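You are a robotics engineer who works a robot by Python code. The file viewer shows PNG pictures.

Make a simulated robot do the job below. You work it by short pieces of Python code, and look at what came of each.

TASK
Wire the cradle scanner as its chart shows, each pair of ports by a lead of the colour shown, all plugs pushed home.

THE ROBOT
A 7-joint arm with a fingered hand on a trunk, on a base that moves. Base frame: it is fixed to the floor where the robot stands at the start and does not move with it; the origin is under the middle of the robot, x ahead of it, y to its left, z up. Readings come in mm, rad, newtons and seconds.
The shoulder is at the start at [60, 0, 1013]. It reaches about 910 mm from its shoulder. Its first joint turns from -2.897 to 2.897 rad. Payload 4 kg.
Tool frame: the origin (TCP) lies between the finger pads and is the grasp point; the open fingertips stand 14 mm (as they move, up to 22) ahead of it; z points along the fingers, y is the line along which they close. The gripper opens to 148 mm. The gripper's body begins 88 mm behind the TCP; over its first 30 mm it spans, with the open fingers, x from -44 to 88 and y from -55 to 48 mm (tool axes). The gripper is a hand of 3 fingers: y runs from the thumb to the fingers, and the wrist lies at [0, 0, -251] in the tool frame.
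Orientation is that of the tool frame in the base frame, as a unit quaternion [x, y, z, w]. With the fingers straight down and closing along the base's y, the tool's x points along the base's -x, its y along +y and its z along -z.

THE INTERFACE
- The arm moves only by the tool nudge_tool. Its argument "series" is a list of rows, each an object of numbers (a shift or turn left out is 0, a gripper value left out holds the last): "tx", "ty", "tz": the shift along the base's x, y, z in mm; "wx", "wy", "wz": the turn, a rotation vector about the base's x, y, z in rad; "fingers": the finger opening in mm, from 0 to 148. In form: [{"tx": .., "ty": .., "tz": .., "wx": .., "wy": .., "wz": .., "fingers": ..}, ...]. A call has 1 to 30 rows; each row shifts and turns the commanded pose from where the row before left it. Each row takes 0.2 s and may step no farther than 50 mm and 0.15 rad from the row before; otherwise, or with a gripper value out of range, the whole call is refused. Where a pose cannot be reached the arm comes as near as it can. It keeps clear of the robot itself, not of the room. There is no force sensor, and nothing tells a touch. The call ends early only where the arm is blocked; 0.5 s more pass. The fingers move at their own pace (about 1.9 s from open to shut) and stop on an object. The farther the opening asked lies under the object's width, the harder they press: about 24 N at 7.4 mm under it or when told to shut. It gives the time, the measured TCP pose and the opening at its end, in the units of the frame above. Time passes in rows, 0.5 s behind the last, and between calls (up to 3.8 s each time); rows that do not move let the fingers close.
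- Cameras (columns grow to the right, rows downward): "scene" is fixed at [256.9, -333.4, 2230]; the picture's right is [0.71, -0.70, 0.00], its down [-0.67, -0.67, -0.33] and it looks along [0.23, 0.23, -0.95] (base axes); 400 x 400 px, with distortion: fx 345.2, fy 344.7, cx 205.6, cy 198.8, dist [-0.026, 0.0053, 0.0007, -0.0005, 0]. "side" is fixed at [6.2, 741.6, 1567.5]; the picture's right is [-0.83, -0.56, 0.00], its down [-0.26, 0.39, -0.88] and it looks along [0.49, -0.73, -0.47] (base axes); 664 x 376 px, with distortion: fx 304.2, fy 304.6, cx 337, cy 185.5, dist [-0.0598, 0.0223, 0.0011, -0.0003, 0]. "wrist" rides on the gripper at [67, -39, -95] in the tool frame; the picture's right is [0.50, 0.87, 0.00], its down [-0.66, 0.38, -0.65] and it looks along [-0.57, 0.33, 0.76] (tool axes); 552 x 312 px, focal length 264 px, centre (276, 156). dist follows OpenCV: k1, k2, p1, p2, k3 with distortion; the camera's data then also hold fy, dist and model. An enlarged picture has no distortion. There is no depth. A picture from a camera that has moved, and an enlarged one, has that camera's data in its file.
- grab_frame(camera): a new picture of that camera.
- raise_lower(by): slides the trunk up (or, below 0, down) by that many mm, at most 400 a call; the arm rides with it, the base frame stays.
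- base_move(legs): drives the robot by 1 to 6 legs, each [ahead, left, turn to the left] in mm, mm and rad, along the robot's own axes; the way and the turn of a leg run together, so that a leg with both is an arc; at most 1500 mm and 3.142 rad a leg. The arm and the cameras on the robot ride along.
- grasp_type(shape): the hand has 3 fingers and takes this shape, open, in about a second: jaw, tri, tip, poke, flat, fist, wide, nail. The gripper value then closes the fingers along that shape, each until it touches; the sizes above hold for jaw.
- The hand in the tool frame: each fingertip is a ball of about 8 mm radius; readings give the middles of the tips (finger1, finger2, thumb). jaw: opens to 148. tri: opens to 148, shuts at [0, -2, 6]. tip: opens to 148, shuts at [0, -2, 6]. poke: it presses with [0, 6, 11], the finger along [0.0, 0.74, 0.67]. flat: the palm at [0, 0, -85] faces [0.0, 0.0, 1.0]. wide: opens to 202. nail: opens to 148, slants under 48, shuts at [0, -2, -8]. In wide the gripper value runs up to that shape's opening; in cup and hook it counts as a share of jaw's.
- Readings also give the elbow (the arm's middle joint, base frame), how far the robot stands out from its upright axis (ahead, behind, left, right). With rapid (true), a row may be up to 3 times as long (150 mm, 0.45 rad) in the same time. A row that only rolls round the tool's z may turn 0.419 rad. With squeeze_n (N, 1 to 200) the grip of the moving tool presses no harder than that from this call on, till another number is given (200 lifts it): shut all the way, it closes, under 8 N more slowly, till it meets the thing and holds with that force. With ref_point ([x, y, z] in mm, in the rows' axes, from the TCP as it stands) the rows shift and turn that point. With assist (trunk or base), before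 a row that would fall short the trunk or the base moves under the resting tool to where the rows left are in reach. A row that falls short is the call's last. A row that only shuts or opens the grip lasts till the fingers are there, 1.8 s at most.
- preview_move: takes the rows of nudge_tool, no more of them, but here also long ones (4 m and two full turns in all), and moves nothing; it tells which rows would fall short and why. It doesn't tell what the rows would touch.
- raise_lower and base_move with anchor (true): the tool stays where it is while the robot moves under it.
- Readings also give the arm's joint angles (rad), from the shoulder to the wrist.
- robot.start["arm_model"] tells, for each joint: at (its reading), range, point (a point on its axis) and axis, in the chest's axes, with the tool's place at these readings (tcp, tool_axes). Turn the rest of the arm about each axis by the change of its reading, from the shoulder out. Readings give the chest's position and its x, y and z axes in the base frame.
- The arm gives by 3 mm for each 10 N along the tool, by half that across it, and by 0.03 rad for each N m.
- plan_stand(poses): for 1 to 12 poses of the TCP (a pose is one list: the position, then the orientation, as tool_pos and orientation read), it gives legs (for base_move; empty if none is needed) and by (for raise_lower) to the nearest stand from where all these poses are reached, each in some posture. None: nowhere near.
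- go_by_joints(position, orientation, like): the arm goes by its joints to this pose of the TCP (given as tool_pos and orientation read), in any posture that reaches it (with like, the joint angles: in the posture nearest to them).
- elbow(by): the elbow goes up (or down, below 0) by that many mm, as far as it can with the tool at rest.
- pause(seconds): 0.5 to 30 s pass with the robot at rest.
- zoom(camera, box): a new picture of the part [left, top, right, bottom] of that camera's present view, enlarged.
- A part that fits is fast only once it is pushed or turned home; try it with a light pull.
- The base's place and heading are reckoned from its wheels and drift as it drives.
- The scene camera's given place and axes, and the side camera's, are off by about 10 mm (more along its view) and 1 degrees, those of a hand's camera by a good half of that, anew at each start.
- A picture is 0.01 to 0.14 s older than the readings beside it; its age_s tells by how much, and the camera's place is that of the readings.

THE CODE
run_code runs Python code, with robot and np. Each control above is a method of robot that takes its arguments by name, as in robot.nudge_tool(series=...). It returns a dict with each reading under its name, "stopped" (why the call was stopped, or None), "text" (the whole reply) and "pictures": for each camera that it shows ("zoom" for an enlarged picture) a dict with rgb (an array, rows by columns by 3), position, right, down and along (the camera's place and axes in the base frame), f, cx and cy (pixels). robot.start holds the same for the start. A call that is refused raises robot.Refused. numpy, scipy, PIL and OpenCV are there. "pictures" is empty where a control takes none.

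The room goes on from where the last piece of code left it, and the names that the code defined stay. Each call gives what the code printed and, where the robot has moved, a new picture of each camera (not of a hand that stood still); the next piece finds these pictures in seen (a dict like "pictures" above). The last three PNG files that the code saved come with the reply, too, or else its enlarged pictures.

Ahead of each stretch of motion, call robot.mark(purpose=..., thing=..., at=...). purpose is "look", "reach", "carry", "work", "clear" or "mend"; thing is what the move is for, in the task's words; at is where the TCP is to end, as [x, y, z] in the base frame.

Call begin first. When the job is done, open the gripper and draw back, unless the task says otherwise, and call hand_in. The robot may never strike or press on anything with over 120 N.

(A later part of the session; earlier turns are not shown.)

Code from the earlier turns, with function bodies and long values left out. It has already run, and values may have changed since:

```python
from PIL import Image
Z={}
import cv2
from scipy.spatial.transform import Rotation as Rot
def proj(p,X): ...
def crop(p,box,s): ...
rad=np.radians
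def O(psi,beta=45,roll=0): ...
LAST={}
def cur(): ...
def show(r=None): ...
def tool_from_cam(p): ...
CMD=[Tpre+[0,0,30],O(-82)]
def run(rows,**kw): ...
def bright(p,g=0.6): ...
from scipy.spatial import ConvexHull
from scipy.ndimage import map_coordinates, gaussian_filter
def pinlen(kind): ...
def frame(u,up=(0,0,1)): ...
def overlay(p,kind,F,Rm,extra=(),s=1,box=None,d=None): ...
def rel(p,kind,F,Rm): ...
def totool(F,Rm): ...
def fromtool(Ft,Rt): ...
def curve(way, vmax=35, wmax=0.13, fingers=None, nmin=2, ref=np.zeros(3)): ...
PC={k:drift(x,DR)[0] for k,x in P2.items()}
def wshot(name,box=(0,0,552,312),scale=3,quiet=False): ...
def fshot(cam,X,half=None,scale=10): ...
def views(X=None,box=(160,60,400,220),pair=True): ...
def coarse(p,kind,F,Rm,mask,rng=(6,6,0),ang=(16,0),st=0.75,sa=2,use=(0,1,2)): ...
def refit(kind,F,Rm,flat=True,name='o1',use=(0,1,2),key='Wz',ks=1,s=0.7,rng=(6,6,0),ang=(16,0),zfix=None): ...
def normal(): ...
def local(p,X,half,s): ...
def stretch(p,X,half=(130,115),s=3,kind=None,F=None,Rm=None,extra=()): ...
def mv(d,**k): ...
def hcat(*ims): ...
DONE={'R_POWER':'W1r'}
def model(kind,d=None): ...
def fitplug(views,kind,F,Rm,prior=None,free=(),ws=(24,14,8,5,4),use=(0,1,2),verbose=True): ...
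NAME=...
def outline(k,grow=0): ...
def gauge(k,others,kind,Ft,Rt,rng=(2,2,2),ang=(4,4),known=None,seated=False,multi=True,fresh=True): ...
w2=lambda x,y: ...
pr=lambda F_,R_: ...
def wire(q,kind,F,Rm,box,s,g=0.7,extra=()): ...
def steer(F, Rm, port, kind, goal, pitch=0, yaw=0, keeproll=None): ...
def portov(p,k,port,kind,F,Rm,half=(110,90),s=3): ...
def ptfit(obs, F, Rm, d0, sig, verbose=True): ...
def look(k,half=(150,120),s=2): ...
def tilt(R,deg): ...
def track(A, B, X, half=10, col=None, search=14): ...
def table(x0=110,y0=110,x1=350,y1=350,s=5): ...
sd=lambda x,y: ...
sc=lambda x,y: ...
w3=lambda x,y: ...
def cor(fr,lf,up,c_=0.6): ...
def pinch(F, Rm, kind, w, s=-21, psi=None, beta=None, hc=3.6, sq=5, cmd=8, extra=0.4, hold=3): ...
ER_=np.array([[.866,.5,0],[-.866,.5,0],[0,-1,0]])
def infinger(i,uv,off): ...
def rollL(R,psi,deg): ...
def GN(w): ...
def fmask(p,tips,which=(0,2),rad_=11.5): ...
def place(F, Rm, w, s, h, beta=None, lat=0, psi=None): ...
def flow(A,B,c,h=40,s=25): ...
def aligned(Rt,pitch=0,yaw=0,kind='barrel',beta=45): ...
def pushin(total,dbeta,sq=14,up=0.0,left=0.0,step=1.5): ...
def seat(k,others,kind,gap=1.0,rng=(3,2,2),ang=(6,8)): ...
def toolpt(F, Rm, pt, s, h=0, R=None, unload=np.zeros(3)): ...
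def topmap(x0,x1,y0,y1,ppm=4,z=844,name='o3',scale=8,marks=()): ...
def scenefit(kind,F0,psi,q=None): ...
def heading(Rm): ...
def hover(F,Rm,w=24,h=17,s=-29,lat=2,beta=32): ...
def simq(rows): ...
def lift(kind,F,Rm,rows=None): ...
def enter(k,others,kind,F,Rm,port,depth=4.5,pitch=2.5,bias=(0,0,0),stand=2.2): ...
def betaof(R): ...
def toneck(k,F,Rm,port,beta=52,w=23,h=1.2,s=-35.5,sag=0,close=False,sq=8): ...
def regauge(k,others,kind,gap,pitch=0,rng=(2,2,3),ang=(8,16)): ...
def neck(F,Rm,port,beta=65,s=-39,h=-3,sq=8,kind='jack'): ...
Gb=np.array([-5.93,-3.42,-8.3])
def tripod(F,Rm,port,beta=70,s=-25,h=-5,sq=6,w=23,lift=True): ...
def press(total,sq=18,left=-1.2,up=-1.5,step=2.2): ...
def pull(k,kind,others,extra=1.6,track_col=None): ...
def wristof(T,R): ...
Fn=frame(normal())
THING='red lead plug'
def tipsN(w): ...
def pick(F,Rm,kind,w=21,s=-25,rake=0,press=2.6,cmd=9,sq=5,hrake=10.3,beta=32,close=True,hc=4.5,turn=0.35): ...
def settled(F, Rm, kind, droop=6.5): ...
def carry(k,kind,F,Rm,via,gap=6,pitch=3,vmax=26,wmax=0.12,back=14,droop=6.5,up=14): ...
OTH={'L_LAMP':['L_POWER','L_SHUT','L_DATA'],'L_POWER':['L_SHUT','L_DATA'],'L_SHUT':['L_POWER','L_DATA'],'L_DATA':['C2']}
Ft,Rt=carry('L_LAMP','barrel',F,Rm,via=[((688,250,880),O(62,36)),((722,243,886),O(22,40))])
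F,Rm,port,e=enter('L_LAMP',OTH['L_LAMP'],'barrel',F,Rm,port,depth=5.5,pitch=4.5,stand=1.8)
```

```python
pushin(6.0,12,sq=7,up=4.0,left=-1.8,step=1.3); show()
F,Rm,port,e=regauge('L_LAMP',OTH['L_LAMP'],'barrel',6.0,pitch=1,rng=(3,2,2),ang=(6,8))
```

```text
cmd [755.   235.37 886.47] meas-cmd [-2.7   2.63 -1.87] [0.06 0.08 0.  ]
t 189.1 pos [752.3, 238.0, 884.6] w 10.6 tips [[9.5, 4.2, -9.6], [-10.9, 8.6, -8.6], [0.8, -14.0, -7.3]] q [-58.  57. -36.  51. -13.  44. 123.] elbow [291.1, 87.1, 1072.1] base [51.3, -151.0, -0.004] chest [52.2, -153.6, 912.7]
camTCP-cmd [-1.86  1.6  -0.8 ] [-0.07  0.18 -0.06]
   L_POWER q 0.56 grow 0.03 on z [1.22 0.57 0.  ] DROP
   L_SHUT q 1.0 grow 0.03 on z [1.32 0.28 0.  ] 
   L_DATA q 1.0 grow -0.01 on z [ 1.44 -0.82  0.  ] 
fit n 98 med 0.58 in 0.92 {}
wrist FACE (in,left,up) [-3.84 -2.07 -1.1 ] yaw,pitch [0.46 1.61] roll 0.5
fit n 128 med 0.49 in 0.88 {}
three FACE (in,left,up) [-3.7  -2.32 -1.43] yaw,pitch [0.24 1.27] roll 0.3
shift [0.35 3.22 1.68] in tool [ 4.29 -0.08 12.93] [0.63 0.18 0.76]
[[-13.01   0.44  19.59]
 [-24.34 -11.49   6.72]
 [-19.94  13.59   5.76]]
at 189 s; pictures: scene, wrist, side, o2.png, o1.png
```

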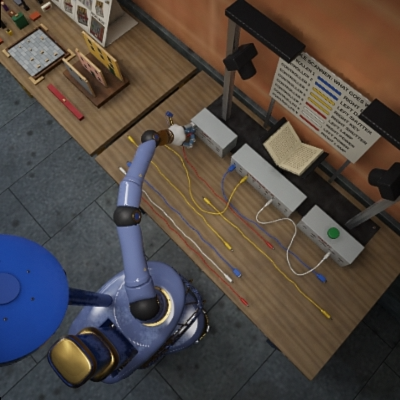

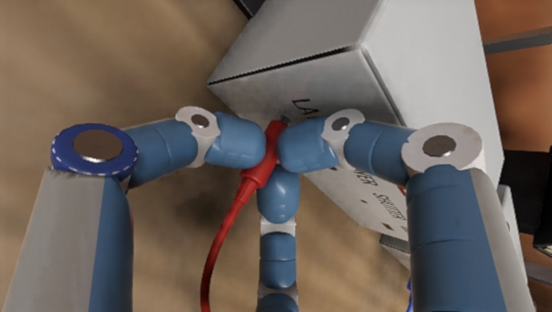

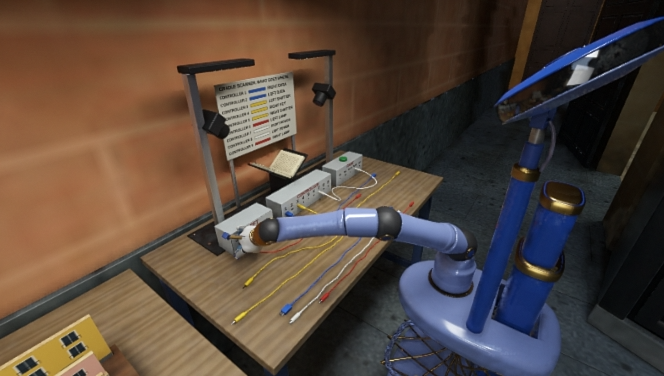

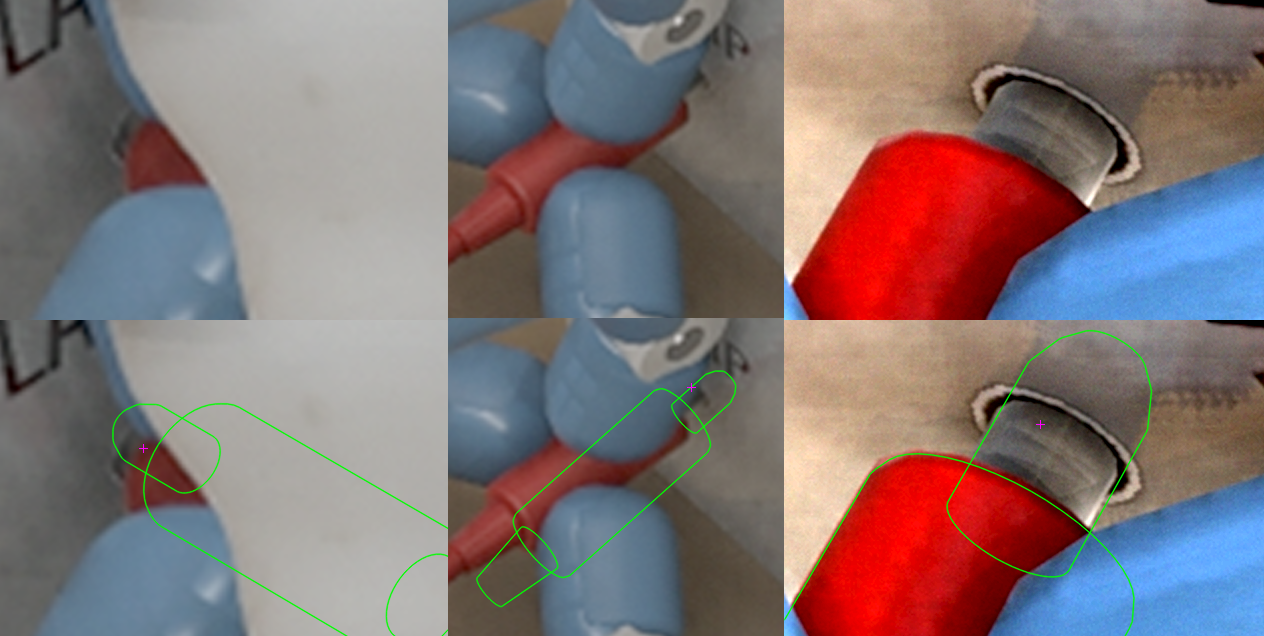

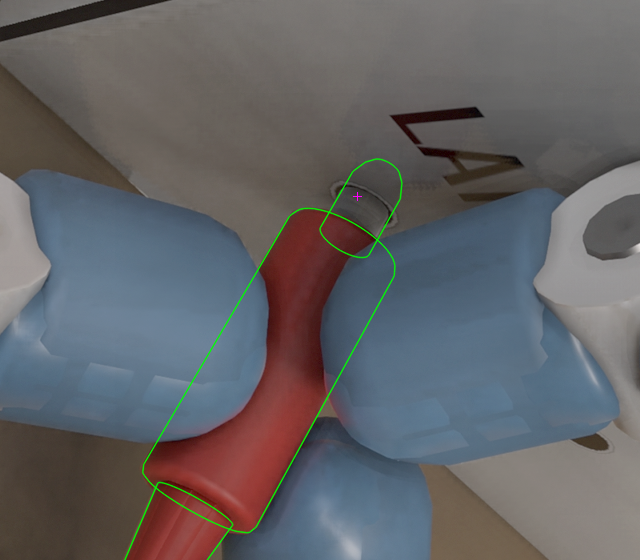

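```python
def ringgap(F,Rm,kind,lo=-1,hi=None):
    # where along the plug's axis the port's bright rim lies
    p=Z['Wz']; g=gaussian_filter(np.log(p['rgb'].astype(float).mean(-1)+8),1.0); hi=hi or pinlen(kind)+1
    m=fmask(p,LAST['fingertips']); 
    for Pm in model(kind)[:1]:
        uv=proj(p,F+Pm@Rm.T); cv2.fillConvexPoly(m,uv[ConvexHull(uv).vertices].astype(np.int32),1)
    k={'barrel':'C6','jack':'C4','usb':'C2'}[kind]; o,nn=outline(k); up=nn@Fn[:,2]>-0.45; o,nn=o[up],nn[up]; best=(-9,)
    for gp in np.arange(lo,hi,0.1):
        for a in np.arange(-.6,.61,.2):
            for b in(-.4,0,.4):
                C=F+Rm[:,0]*gp+Fn@[0,a,b]; A=proj(p,C+o+nn*0.22); B=proj(p,C+o-nn*0.25); ok=m[np.clip(A[:,1].astype(int),0,m.shape[0]-1),np.clip(A[:,0].astype(int),0,m.shape[1]-1)]==0
                s=np.clip(map_coordinates(g,[A[:,1],A[:,0]],order=1)-map_coordinates(g,[B[:,1],B[:,0]],order=1),-.3,.6)[ok].sum()/len(o)-0.02*np.hypot(a,b)
                if s>best[0]: best=(s,gp,a,b,C)
    print('rim: score %.2f gap %.1f offset %.1f %.1f'%best[:4]); return best[1],best[4]
def wristfit(kind,F,Rm,rng=(2,2,2),ang=(4,6)):
    p=Z['Wz']; m=fmask(p,LAST['fingertips']); R0_=Rm.copy()
    if rng is not None: F,Rm=coarse(p,kind,F,Rm,m,rng,ang,use=(0,2))
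    F,Rm=fitplug([(p,m,1)],kind,F,Rm,prior=lambda F_,R_: np.degrees(Rot.from_matrix(R0_.T@R_).as_rotvec())*[0.5*(kind=='usb'),0.3,0.3],ws=(12,8,5,4),use=(0,2))
    gap,port=ringgap(F,Rm,kind); print('yaw,pitch',np.degrees(Rm[:,0]@Fn)[1:]); print(rel(p,kind,F,Rm))
    ol=port+outline({'barrel':'C6','jack':'C4','usb':'C2'}[kind])[0]; c=(port+F)/2
    Image.fromarray(np.hstack([np.vstack([stretch(p,c,(120,80),2),stretch(p,c,(120,80),2,kind,F,Rm,[[x] for x in ol[::4]])]),overlay(p,kind,F,Rm,box=(300,100,1100,900),s=0.8)])).save('o1.png')
    return F,Rm,port,gap
F,Rm,port,gap=wristfit('barrel',F,Rm,rng=None); print(port-PC['L_LAMP'])
```

```text
fit n 99 med 0.49 in 0.92 {}
rim: score 0.43 gap 4.5 offset -0.2 -0.4
yaw,pitch [0.85 2.16]
[[-12.59   0.27  19.34]
 [-24.24 -11.55   6.65]
 [-19.59  13.49   5.62]]
[0.98 1.07 0.46]
at 189 s; pictures: o1.png
```

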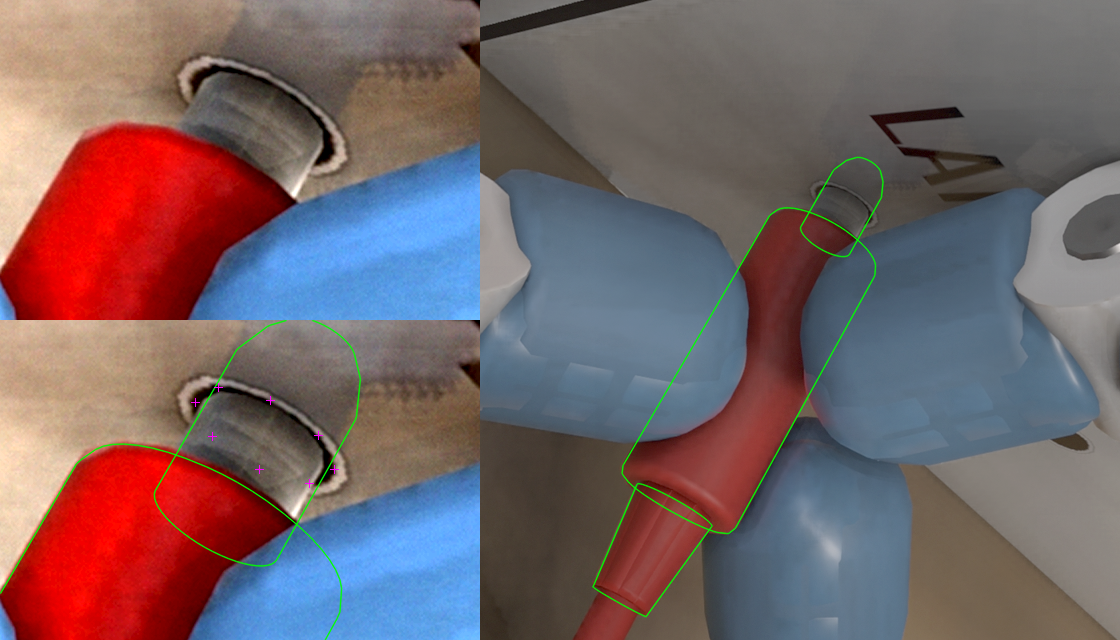

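```python
def regrip(k,kind,F,Rm,port,gap,sag=5.5,beta=70,s=-25,h=-5,w=23,sq=6,unload=1.3):
    Rn=O(np.degrees(np.arctan2(normal()[1],normal()[0])),beta); T,R=tool_from_cam(Z['Wz']); off=T-CMD[0]+normal()*unload
    yaw=np.degrees(Rm[:,0]@Fn[:,1]); Rs=Fn@Rot.from_euler('zy',[yaw*0.5,-sag],degrees=True).as_matrix()
    X=port+Rs@np.array([s-gap,0,h]); T1=X-Rn@Gb-off; X2=port+Fn@np.array([s-gap+0.3,0,h+0.4]); d=X2-X
    robot.mark(purpose='work',thing=THING+': press it home in '+NAME[k],at=(T1+d+normal()*(gap+3)).tolist())
    rows=[dict(fingers=w)]+curve([(T1,Rn)],vmax=7,wmax=0.11)+[dict(fingers=0)]+[dict(zip(('tx','ty','tz'),map(float,d*f))) for f in(0.45,0.55)]
    t=robot.preview_move(series=rows)['text']
    if 'every row' not in t: print(t); raise RuntimeError('reach')
    run(rows,squeeze_n=sq); show(); p=wshot('Wz',(160,60,400,220),6); T,R=tool_from_cam(p)
    return wristfit(kind,T+R@Gb+Fn@[-s,0,-h-1],Fn.copy(),rng=(4,2,2),ang=(6,8))
F,Rm,port,gap=regrip('L_LAMP','barrel',F,Rm,port,gap)
```

```text
cmd [751.6  236.   880.48] meas-cmd [ 1.2   0.7  -1.38] [ 0.07 -0.08 -0.31]
t 193.4 pos [752.8, 236.7, 879.1] w 10.5 tips [[9.9, 7.1, -7.9], [-10.8, 5.6, -8.1], [-0.5, -13.0, -9.1]] q [-77.  64. -61.  76. -24.  14. 144.] elbow [217.8, 136.3, 1048.2] base [51.3, -151.0, -0.004] chest [52.5, -153.7, 912.7]
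camTCP-cmd [-0.1   0.52 -0.92] [ 0.02 -0.1  -0.2 ]
fit n 89 med 0.37 in 0.9 {}
rim: score 0.41 gap 5.4 offset 0.2 0.0
yaw,pitch [-0.5  -3.68]
[[-18.15  -1.1   13.57]
 [-23.51 -10.18  -4.31]
 [-24.68  11.08  -4.39]]
at 193 s; pictures: scene, wrist, side, o1.png
```

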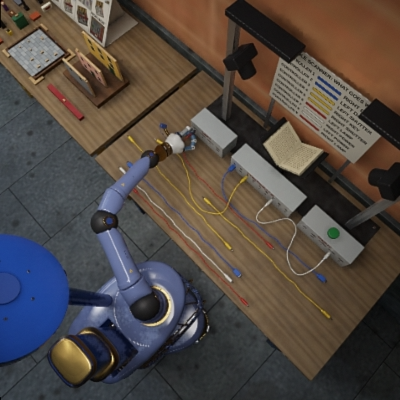

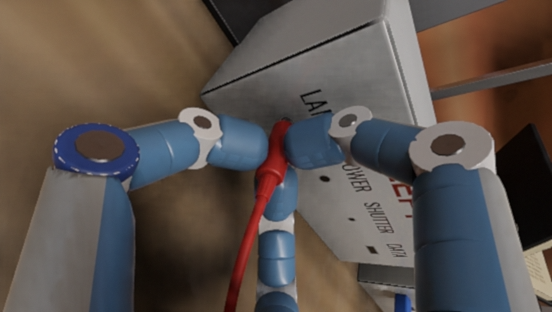

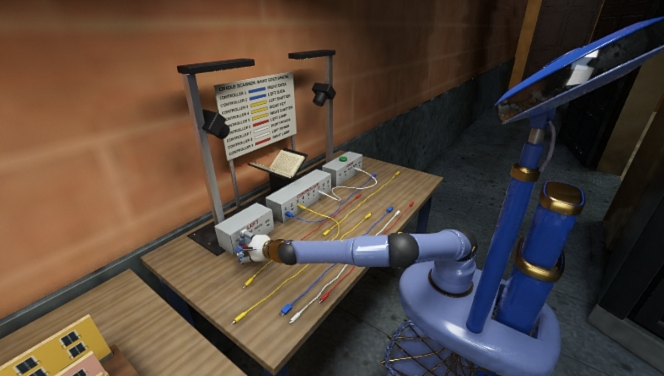

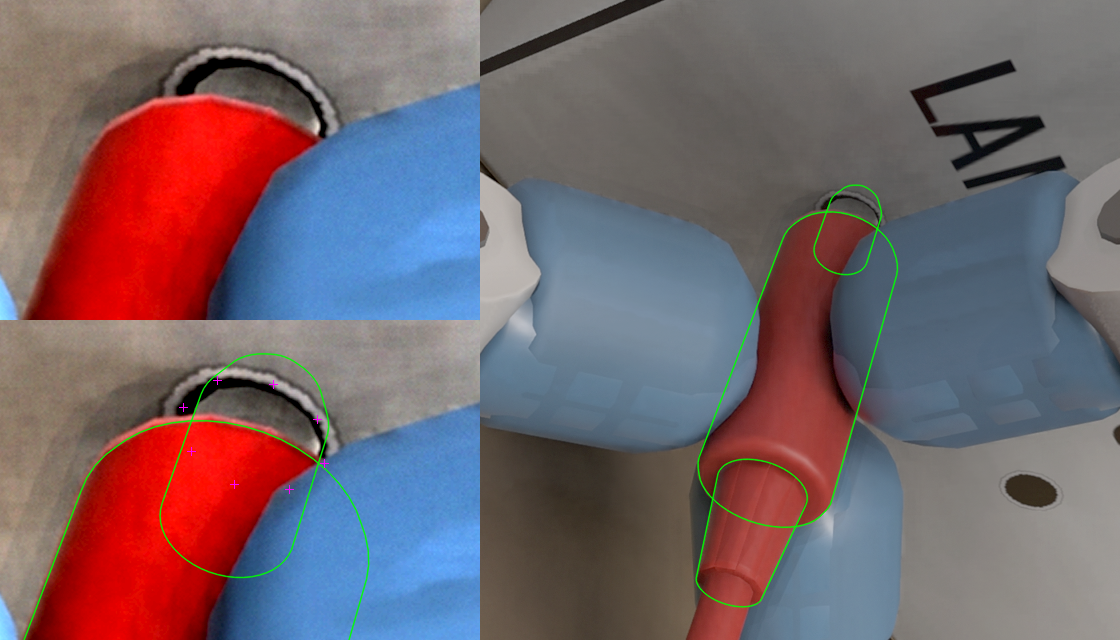

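```python
def home(k,kind,F,Rm,gap,more=9.0,sq=18,others=None):
    yaw,pitch=np.degrees(Rm[:,0]@Fn)[1:]; L=25+gap
    press(gap+more,sq=sq,left=float(np.clip(rad(yaw)*L-0.8,-4,4)),up=float(np.clip(rad(pitch+1.5)*L-1.6,-5,4)),step=2.3)
    return regauge(k,others or OTH[k],kind,0.0,pitch=0,rng=(3,2,2),ang=(2,2))
F,Rm,port,e=home('L_LAMP','barrel',F,Rm,gap)
```

```text
cmd [765.98 234.71 877.72] meas-cmd [-6.18  2.59  2.08] [ 0.14 -0.44 -0.05]
t 195.3 pos [759.8, 237.3, 879.8] w 11.7 tips [[11.1, 6.0, -10.2], [-10.1, 5.2, -10.2], [-0.4, -11.7, -10.5]] q [-75.  65. -61.  73. -23.  14. 144.] elbow [226.4, 137.7, 1039.9] base [51.2, -151.0, -0.004] chest [51.6, -153.8, 912.7]
camTCP-cmd [-5.83  1.81  2.33] [ 0.14 -0.36 -0.08]
   L_POWER q 1.0 grow 0.05 on z [1.18 0.87 0.  ] 
   L_SHUT q 1.0 grow 0.03 on z [1.36 0.52 0.  ] 
   L_DATA q 1.0 grow -0.04 on z [ 1.51 -0.53  0.  ] 
fit n 86 med 0.07 in 0.92 {}
wrist FACE (in,left,up) [ 2.34 -1.98 -1.28] yaw,pitch [-0.23 -3.26] roll -0.1
fit n 126 med 0.48 in 0.94 {}
three FACE (in,left,up) [ 2.79 -2.21 -1.35] yaw,pitch [ 0.52 -2.3 ] roll 0.1
shift [0.58 1.75 0.44] in tool [ 2.68  2.25 11.84] [0.26 0.14 0.95]
[[-18.3    1.11  15.32]
 [-23.99  -8.69  -2.61]
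 [-24.09  10.8   -2.51]]
at 195 s; pictures: scene, wrist, side, o2.png, o1.png
```

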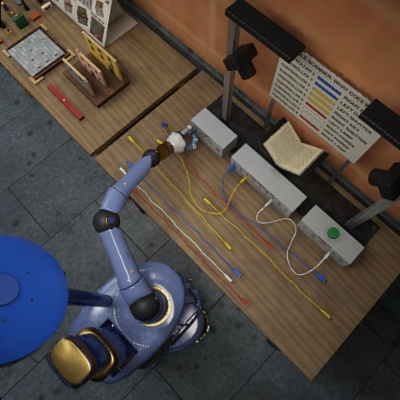

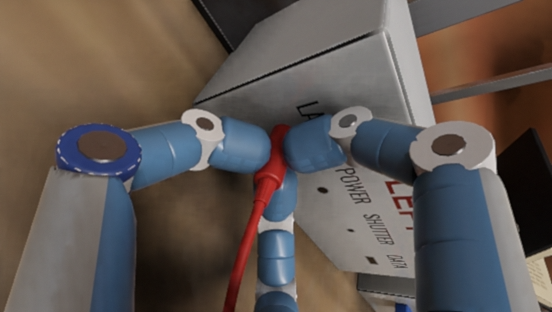

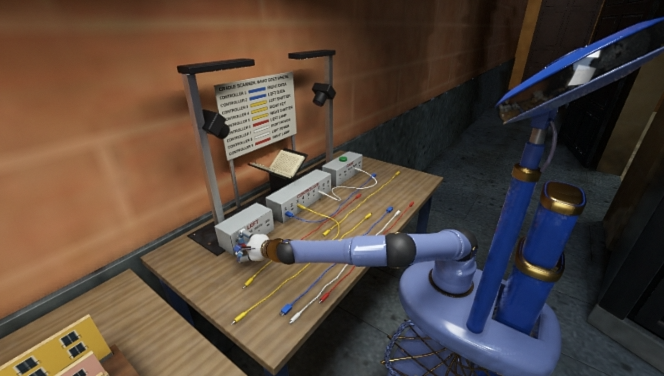

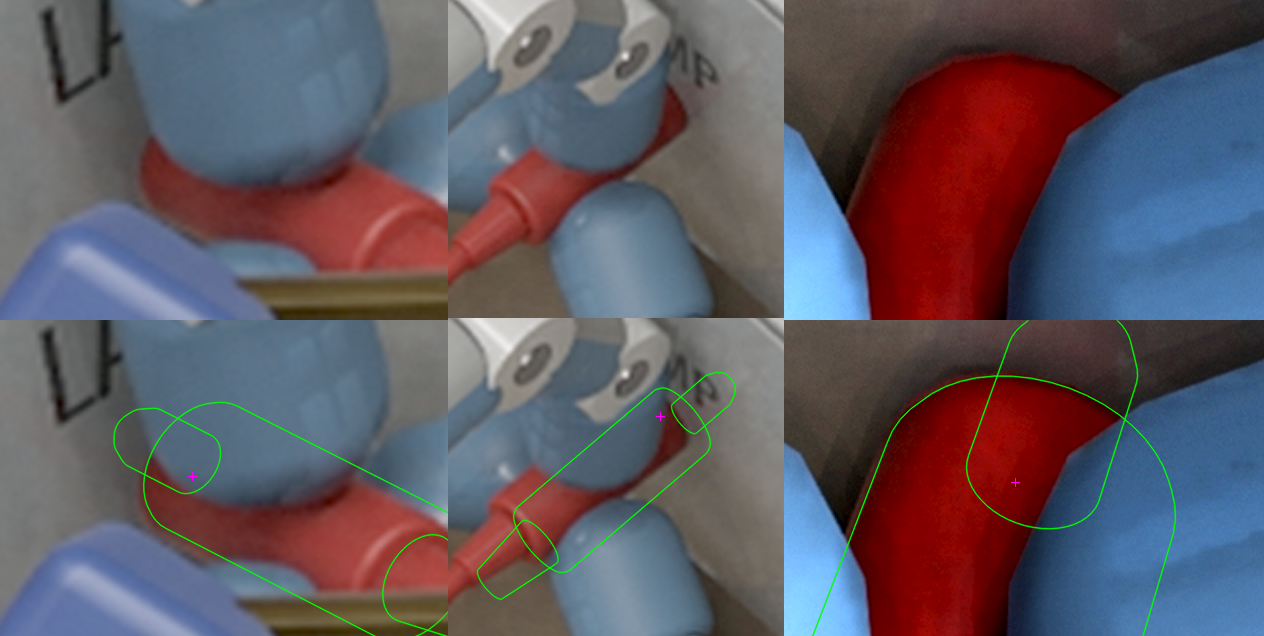

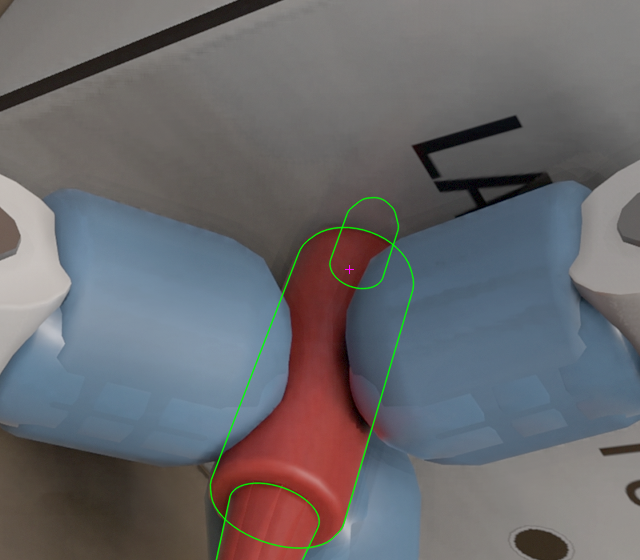

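```python
def pull(k,kind,col,extra=2.2):
    lag=((tool_from_cam(Z['Wz'])[0]+cur()[0])/2-CMD[0])@Fn; d=np.array([lag[0]+0.2-extra,lag[1]-0.7,lag[2]-0.3]); A=Z['hS'],Z['hD']
    robot.mark(purpose='work',thing='light pull on the '+THING+' in '+NAME[k],at=(CMD[0]+Fn@d).tolist())
    run([mv(d*f) for f in(0.35,0.4,0.25)]); show(); views(X=PC[k]-normal()*15,pair=False)
    c=None if col=='W' else col
    print('moved: side',track(A[1],Z['hD'],PC[k]+[-2,5,-2],half=7,col=c),'scene',track(A[0],Z['hS'],PC[k]+[-30,0,0],half=9,col=c))
    ims=[np.vstack([crop(bright(q_,0.7),local(q_,PC[k]-normal()*16,hf,s_),s_)['rgb'] for q_ in(a_,b_)]) for a_,b_,hf,s_ in((A[1],Z['hD'],(64,40),4),(A[0],Z['hS'],(60,53),3))]
    Image.fromarray(hcat(*ims)).save('o2.png')
pull('L_LAMP','barrel','R'); DONE['L_LAMP']='R1l'
q=topmap(490,780,-440,400,ppm=1.55)
Fy,Ry=scenefit('jack',np.array([623,340.]),96)
```

```text
cmd [757.97 236.24 879.62] meas-cmd [ 0.63  1.36 -0.02] [ 0.04 -0.31 -0.16]
t 196.2 pos [758.6, 237.6, 879.6] w 10.2 tips [[10.4, 5.6, -8.5], [-10.3, 6.0, -8.4], [-0.1, -11.6, -8.9]] q [-76.  64. -61.  74. -23.  14. 144.] elbow [221.9, 140.5, 1040.7] base [51.5, -151.0, -0.005] chest [53.2, -153.3, 913.3]
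camTCP-cmd [ 0.7  -0.2   0.52] [ 0.08 -0.3  -0.01]
moved: side (0.14, array([-0.3, -0.1]), 1.0) scene (2.93, array([ 3.6, -5.6]), 1.01)
fit n 65 med 0.26 in 0.91 {}
F [623.44 338.79 845.6 ] psi 101.3
at 196 s; pictures: scene, wrist, side, o2.png, o3.png
```

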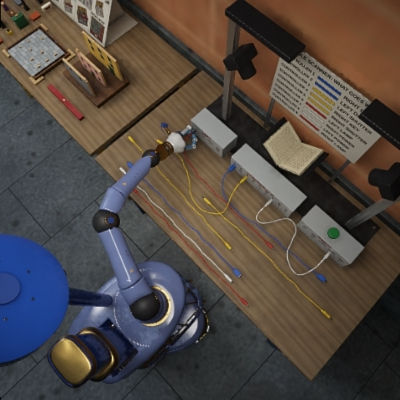

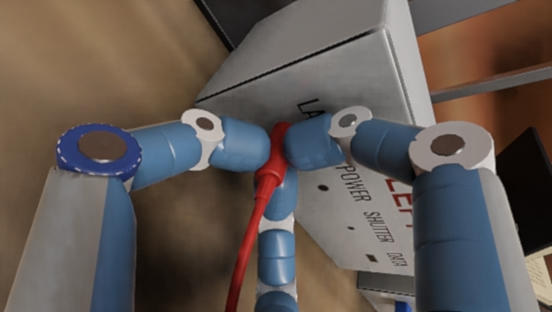

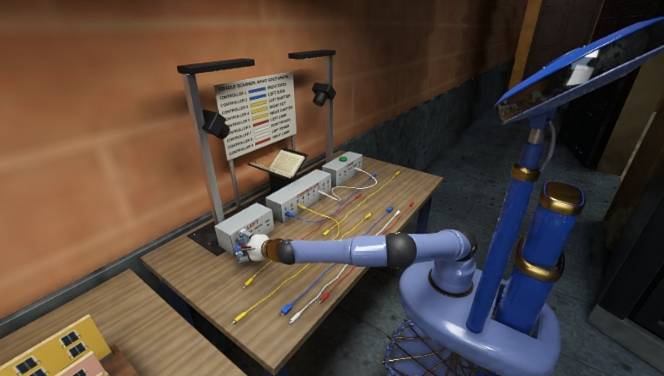

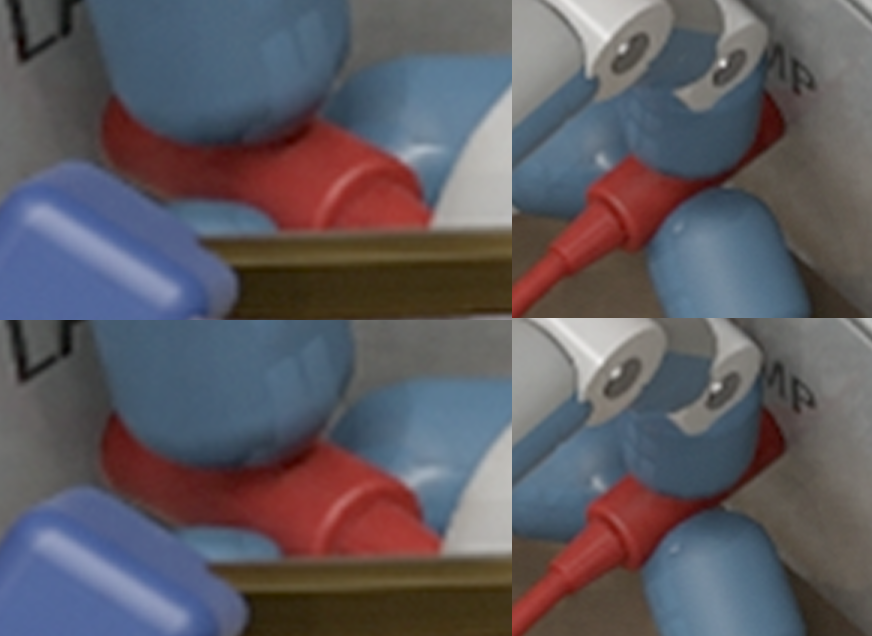

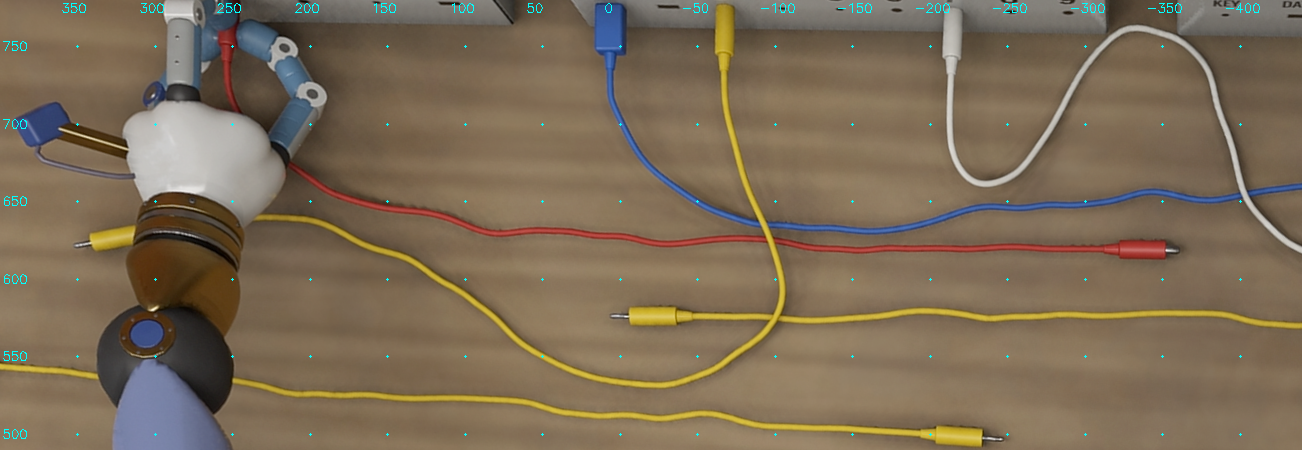

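```python
def goto(kind,F,Rm,via,what,w=24,vmax=32,lat=0,k=None,h=17):
    n=normal(); T0,R0=CMD[0].copy(),CMD[1].copy(); Th,Rh=hover(F,Rm,w=w,lat=lat,h=h); T1=T0-n*14+[0,0,19]
    way=[(T1,tilt(R0,-8))]+[(np.array(a,float),b) for a,b in via]+[(Th+[0,0,18]-Rm[:,0]*4,Rh),(Th,Rh)]
    rows=curve(way,vmax=vmax,wmax=0.135,fingers=w); t=robot.preview_move(series=rows[:30])['text']; q=simq(rows); print(len(rows),'rows',q[[len(rows)//2,-1]].round(0).tolist())
    if 'every row' not in t: print(t); raise RuntimeError('reach')
    robot.mark(purpose='clear',thing=THING,at=T1.tolist()); run([dict(fingers=max(w,24))])
    robot.mark(purpose='reach',thing=what,at=Th.tolist()); run(rows); show(); wshot('Wz',(160,60,400,220),6)
    return refit(kind,F,Rm,rng=(6,6,0),ang=(8,0))
Ry=frame([np.cos(rad(97)),np.sin(rad(97)),0])
F,Rm=goto('jack',Fy+[1.5,0,0],Ry,[((690,270,915),O(40,45))],'yellow lead, left-hand plug'); THING='yellow lead plug'
```

```text
16 rows [[-16.0, 39.0, 31.0, 72.0, -13.0, 32.0, 48.0], [-21.0, 64.0, 47.0, 35.0, -15.0, 72.0, 4.0]]
cmd [757.97 236.24 879.62] meas-cmd [ 0.03  0.16 -1.62] [ 0.1  -0.04 -0.15]
cmd [626.92 322.7  860.92] meas-cmd [-0.12  1.1  -1.82] [0.07 0.01 0.24]
t 200.9 pos [626.8, 323.8, 859.1] w 23.3 tips [[16.8, 10.4, -7.2], [-16.8, 10.2, -7.3], [0.1, -19.8, -7.7]] q [-21.  63.  45.  35. -13.  71.   3.] elbow [398.4, -20.6, 1042.6] base [51.2, -151.1, -0.004] chest [53.4, -155.0, 914.0]
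camTCP-cmd [-1.94 -0.56 -0.96] [-0.01 -0.06  0.15]
fit n 172 med 0.45 in 0.94 {}
F [625.72 339.04 844.81] u [-0.18  0.98 -0.  ] psi 100.6
[[ -3.63   2.47  31.72]
 [-29.39 -12.66  16.33]
 [-27.85  21.74  16.44]]
at 201 s; pictures: scene, wrist, side, o1.png
```

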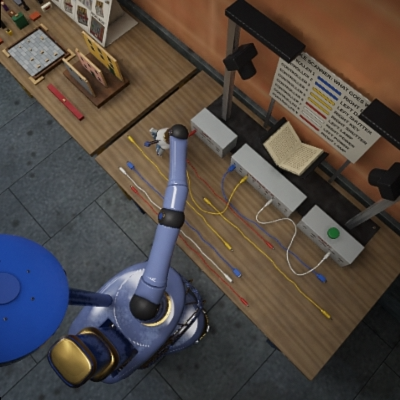

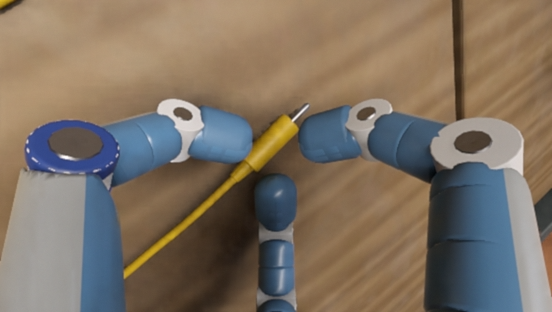

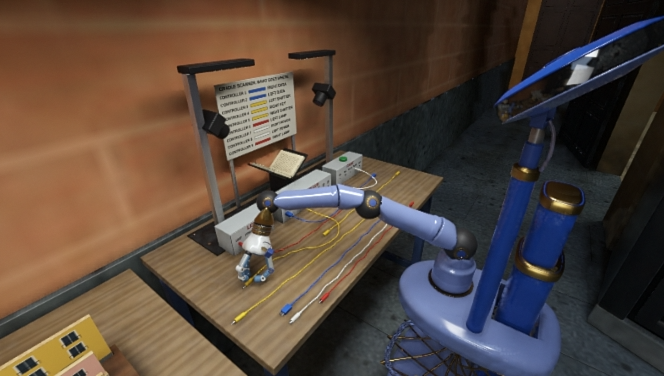

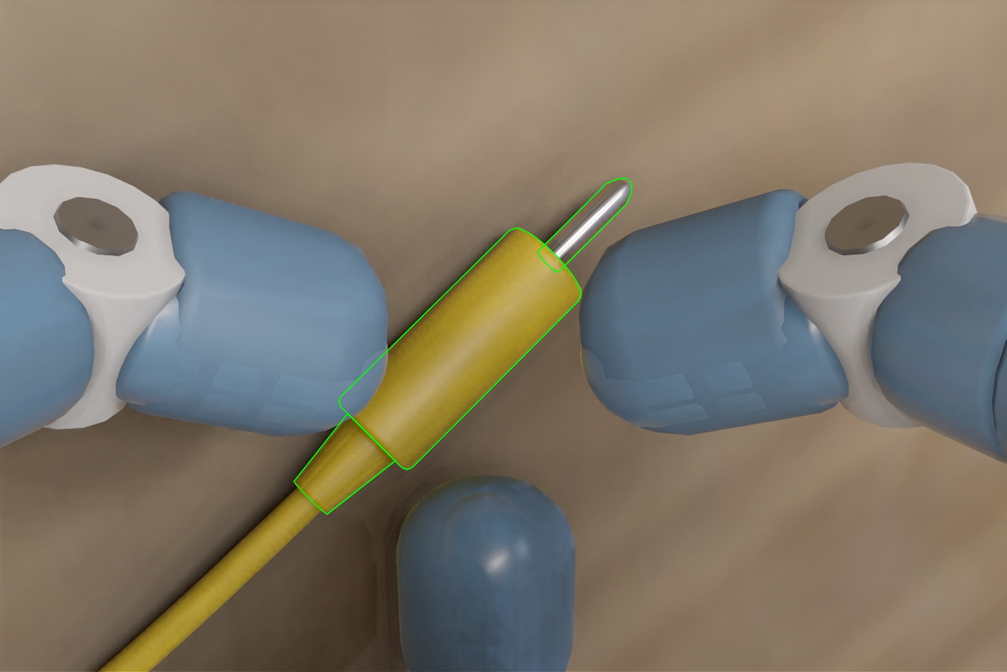

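```python
F,Rm=pick(F,Rm,'jack',w=24,turn=0.05,s=-24.5)
def pinchok(kind,F,Rm,lim=6.9):
    r_=rel(Z['Wz'],kind,F,Rm); ok=r_[1:,2].mean()<lim and abs(r_[1,0]-r_[2,0])<4.5 and r_[1:,0].mean()>-28; print('pinch ok',ok); return ok
if pinchok('jack',F,Rm):
    Ft,Rt=carry('L_SHUT','jack',F,Rm,via=[((665,340,893),O(62,36)),((712,285,908),O(12,40)),((735,185,898),O(-2,41))],pitch=2)
    F,Rm,port,e=gauge('L_SHUT',OTH['L_SHUT'],'jack',Ft,Rt,rng=(3,3,3),ang=(10,10))
```

```text
cmd [630.26 325.7  845.41] meas-cmd [0.94 1.3  1.29] [ 0.2  -0.12 -0.07]
t 203.2 pos [631.2, 327.0, 846.7] w 12.8 tips [[10.1, 6.0, -9.4], [-12.0, 7.1, -8.6], [0.4, -14.1, -9.2]] q [-24.  69.  45.  25. -14.  77.  -1.] elbow [398.0, 0.2, 1015.0] base [51.3, -151.0, -0.004] chest [53.3, -155.0, 914.0]
camTCP-cmd [0.4  0.95 2.08] [ 0.2  -0.23 -0.1 ]
fit n 143 med 0.5 in 0.93 {}
F [627.87 340.25 845.89] u [-0.18  0.98 -0.  ] psi 100.4
[[ -8.96  -0.39  15.8 ]
 [-24.27 -12.41   5.25]
 [-24.45  12.15   5.74]]
pinch ok True
22 rows
cmd [734.33 144.68 882.06] meas-cmd [ 0.67  0.22 -3.06] [-0.42  0.08 -0.13]
t 208.2 pos [735.0, 144.9, 879.0] w 11.0 tips [[8.3, 5.1, -9.7], [-11.9, 7.6, -7.9], [0.4, -13.3, -9.3]] q [-37.  38.  -6.  74. -31.  38. 115.] elbow [302.0, -13.0, 1153.6] base [51.2, -151.0, -0.004] chest [52.9, -155.2, 911.9]
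camTCP-cmd [-0.99 -0.09 -2.23] [-0.43  0.14 -0.22]
   L_SHUT q 1.0 grow 0.05 on z [-1.02  0.12  0.  ] 
   L_POWER q 0.84 grow 0.01 on z [-1.22 -0.27  0.  ] 
   L_DATA q 0.5 grow 0.0 on z [-3.91  3.95  0.  ] DROP
fit n 136 med 0.49 in 0.88 {}
wrist TIP (in,left,up) [-5.18 -0.5  -0.5 ] yaw,pitch [-0.95  3.3 ] roll -0.4
fit n 188 med 0.53 in 0.9 {}
three TIP (in,left,up) [-5.15 -0.7  -0.81] yaw,pitch [-1.4   2.62] roll -0.3
shift [-0.5  -0.48 -0.86] in tool [ 8.49  5.33 11.1 ] [0.67 0.41 0.62]
[[-13.02  -0.06  16.22]
 [-24.47 -12.62   4.87]
 [-25.66  11.62   5.96]]
at 208 s; pictures: scene, wrist, side, o2.png, o1.png
```

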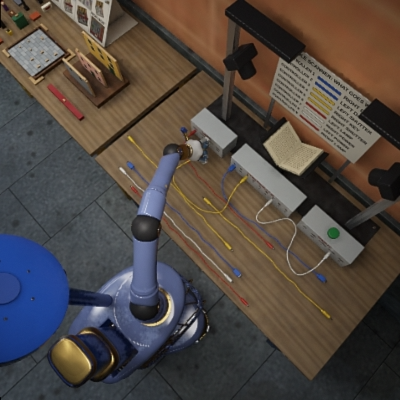

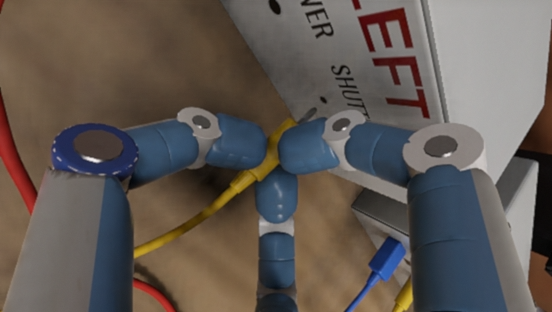

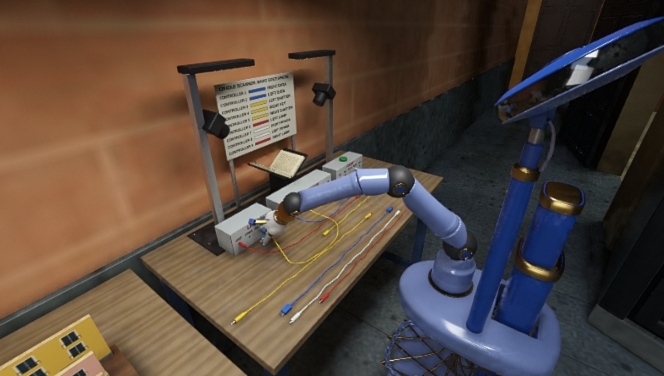

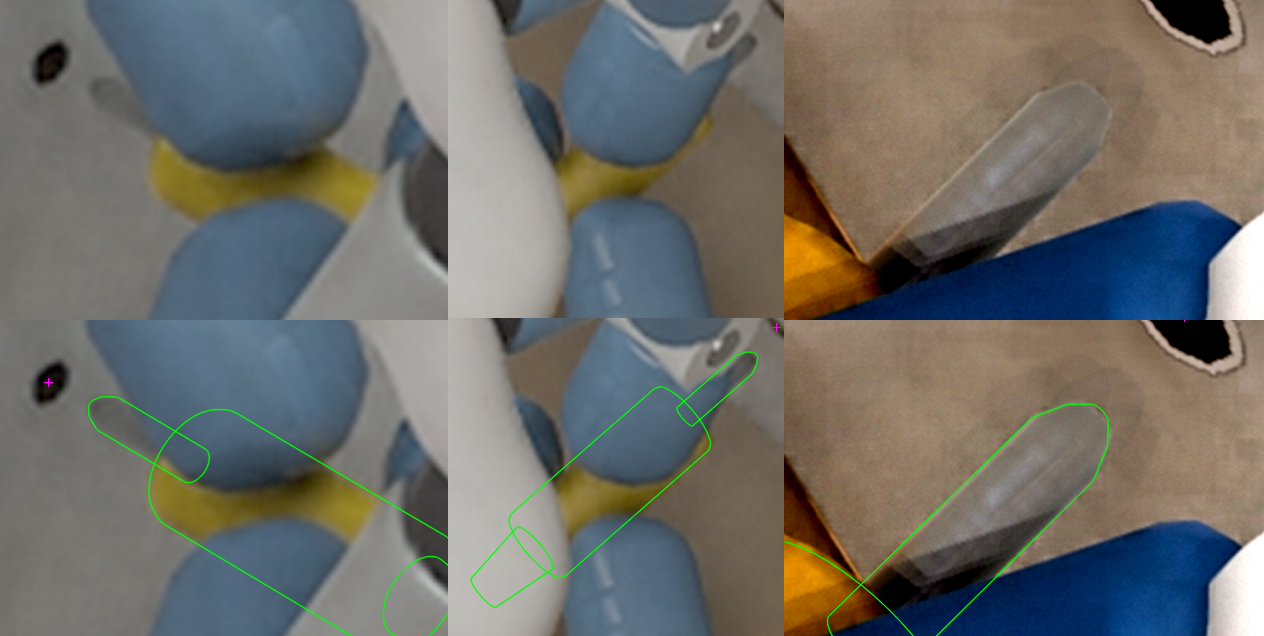

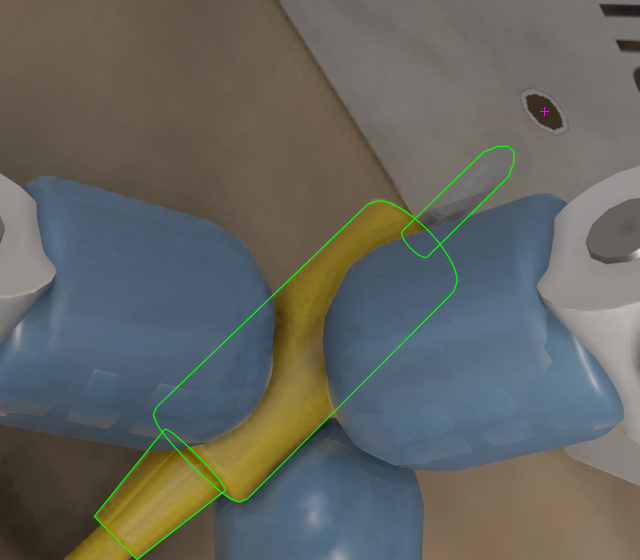

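```python
def enter(k,kind,F,Rm,port,depth=6.0,pitch=2.0,bias=(0,0,0.8),stand=2.0):
    Ft,Rt=totool(F,Rm)
    P_,R_,tip_t=steer(F+Fn@np.array(bias,float),Rm,port,kind,(-stand,0,0),pitch=pitch)
    robot.mark(purpose='work',thing=THING+' into '+NAME[k],at=(P_-R_@tip_t+normal()*(stand+depth)).tolist())
    m=max(2,int(np.ceil((stand+depth-1)/2)))
    run(curve([(P_,R_)],vmax=4.5,wmax=0.05,ref=tip_t)+[mv((1,0,0))]+[mv(((stand+depth-1)/m,0,0))]*m); show(); wshot('Wz',(160,60,400,220),6)
    F,Rm=fromtool(Ft,Rt); out=wristfit(kind,F-Rm[:,0]*1.5,Rm,rng=(4,2,2),ang=(6,8))
    a=fshot('side',PC[k]-normal()*15,half=(14,9),scale=30); b=fshot('scene',PC[k]-normal()*15,half=(9,9),scale=30); Image.fromarray(hcat(bright(a,0.7)['rgb'],bright(b,0.7)['rgb'])).resize((920,360)).save('o2.png')
    return out
F,Rm,port,gap=enter('L_SHUT','jack',F,Rm,port,depth=6)
```

```text
cmd [745.48 144.5  882.38] meas-cmd [-1.08  2.4  -1.18] [-0.07 -0.08 -0.32]
t 209.7 pos [744.4, 146.9, 881.2] w 11.0 tips [[8.3, 5.1, -9.7], [-11.9, 7.6, -7.9], [0.4, -13.3, -9.3]] q [-35.  39.  -4.  71. -30.  38. 111.] elbow [311.7, -19.6, 1150.4] base [51.2, -151.0, -0.004] chest [52.9, -155.2, 911.9]
camTCP-cmd [-0.63  2.36 -0.65] [-0.11 -0.   -0.34]
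fit n 93 med 0.49 in 0.94 {}
rim: score 0.50 gap 9.6 offset 0.0 0.4
yaw,pitch [-0.21  3.38]
[[-11.91   0.23  16.56]
 [-23.59 -12.29   5.41]
 [-24.78  11.94   6.64]]
at 210 s; pictures: scene, wrist, side, o1.png, o2.png
```

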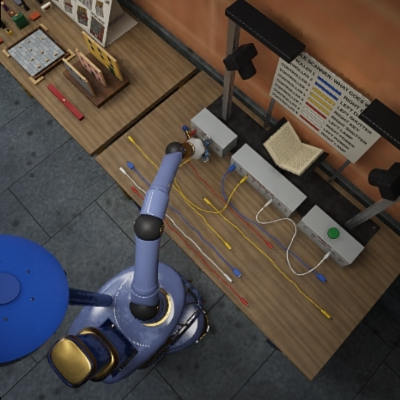

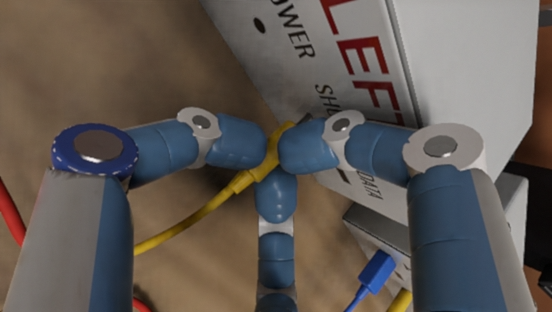

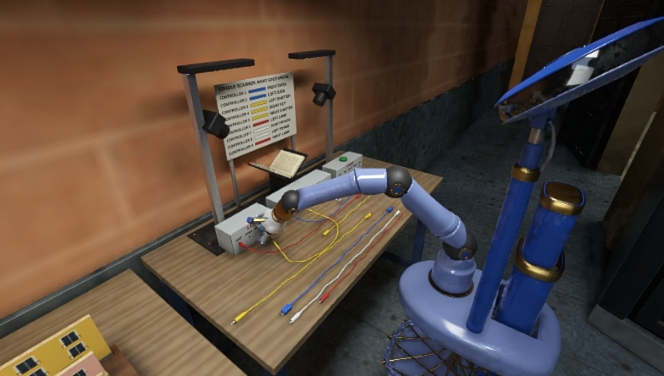

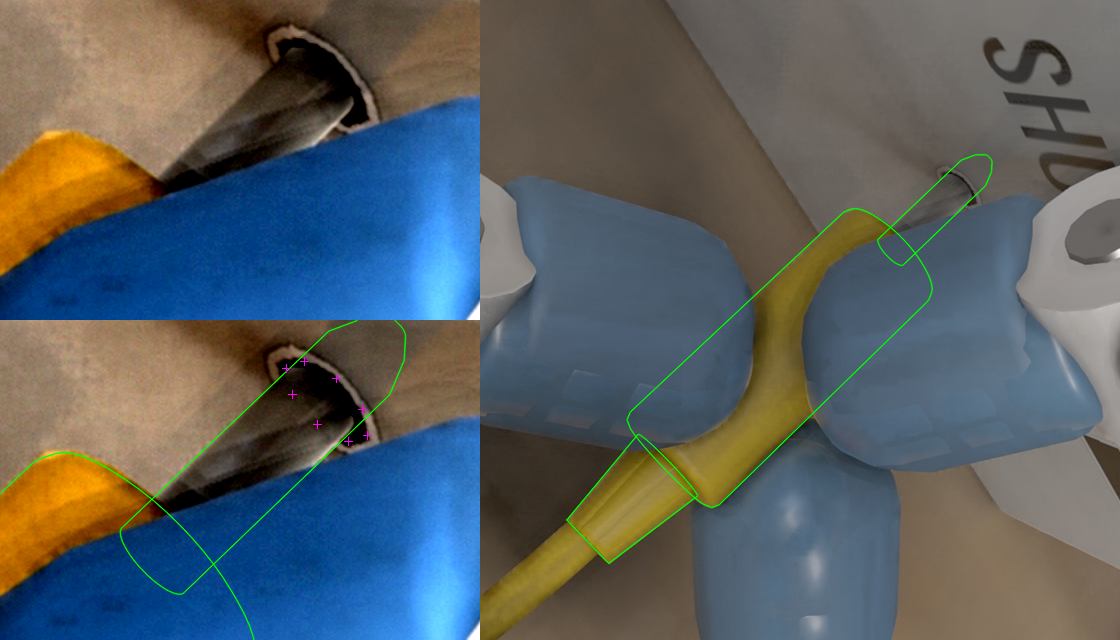

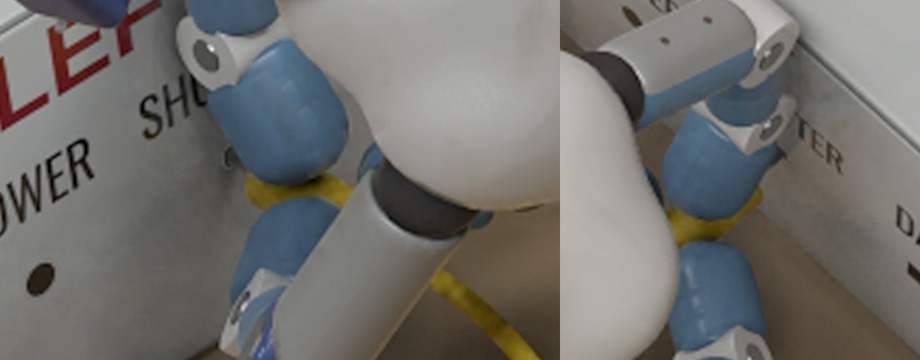

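```python
F,Rm,port,gap=regrip('L_SHUT','jack',F,Rm,port,gap,sag=6.5,unload=0.8)
def tripodok(kind,F,Rm,gap):
    r_=rel(Z['Wz'],kind,F,Rm); ok=r_[1:,2].mean()<-1.5 and -28.5<r_[1:,0].mean()<-18 and gap<pinlen(kind)-1.5 and np.abs(np.degrees(Rm[:,0]@Fn)[1:]).max()<8; print('tripod ok',ok); return ok
if tripodok('jack',F,Rm,gap): F,Rm,port,e=home('L_SHUT','jack',F,Rm,gap,more=9.5)
```

```text
cmd [744.16 143.99 880.2 ] meas-cmd [-0.16  1.61 -0.8 ] [-0.14 -0.23 -0.15]
t 213.7 pos [744.0, 145.6, 879.4] w 10.0 tips [[9.9, 5.9, -7.4], [-11.1, 7.1, -7.8], [0.1, -13.1, -7.5]] q [-81.  63. -71.  95. -43.  -3. 164.] elbow [194.8, 142.7, 1051.4] base [51.3, -151.0, -0.004] chest [53.9, -152.9, 910.4]
camTCP-cmd [1.08 0.56 0.68] [-0.2  -0.22 -0.2 ]
fit n 92 med 0.37 in 0.89 {}
rim: score 0.48 gap 9.8 offset 0.0 0.0
yaw,pitch [1.1  0.12]
[[-17.97   0.34  14.05]
 [-24.59 -11.11  -2.31]
 [-23.92  11.97  -2.87]]
tripod ok True
cmd [763.45 143.55 879.59] meas-cmd [-5.85  2.75 -0.09] [-0.22 -0.4  -0.17]
t 216.1 pos [757.6, 146.3, 879.5] w 11.1 tips [[8.4, 6.1, -10.3], [-11.0, 6.4, -8.9], [0.0, -12.1, -10.5]] q [-78.  63. -69.  91. -43.  -2. 163.] elbow [209.3, 137.5, 1055.7] base [51.3, -151.0, -0.004] chest [52.0, -153.5, 910.8]
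camTCP-cmd [-6.85  2.05  1.81] [-0.25 -0.27 -0.2 ]
   L_POWER q 1.0 grow 0.06 on z [-1.21  0.29  0.  ] 
   L_DATA q 1.0 grow -0.04 on z [-0.67  0.77  0.  ] 
fit n 89 med 0.47 in 0.94 {}
wrist FACE (in,left,up) [ 1.1   0.06 -0.1 ] yaw,pitch [-0.25 -1.37] roll 0.1
fit n 142 med 0.45 in 0.89 {}
three FACE (in,left,up) [0.49 0.44 0.21] yaw,pitch [-1.24 -2.36] roll 0.1
shift [-0.26  0.06 -0.55] in tool [ 1.85  1.6  11.23] [0.25 0.16 0.95]
[[-18.18  -0.88  13.99]
 [-21.63 -10.99  -2.27]
 [-23.46  10.51  -1.64]]
at 216 s; pictures: scene, wrist, side, o2.png, o1.png
```

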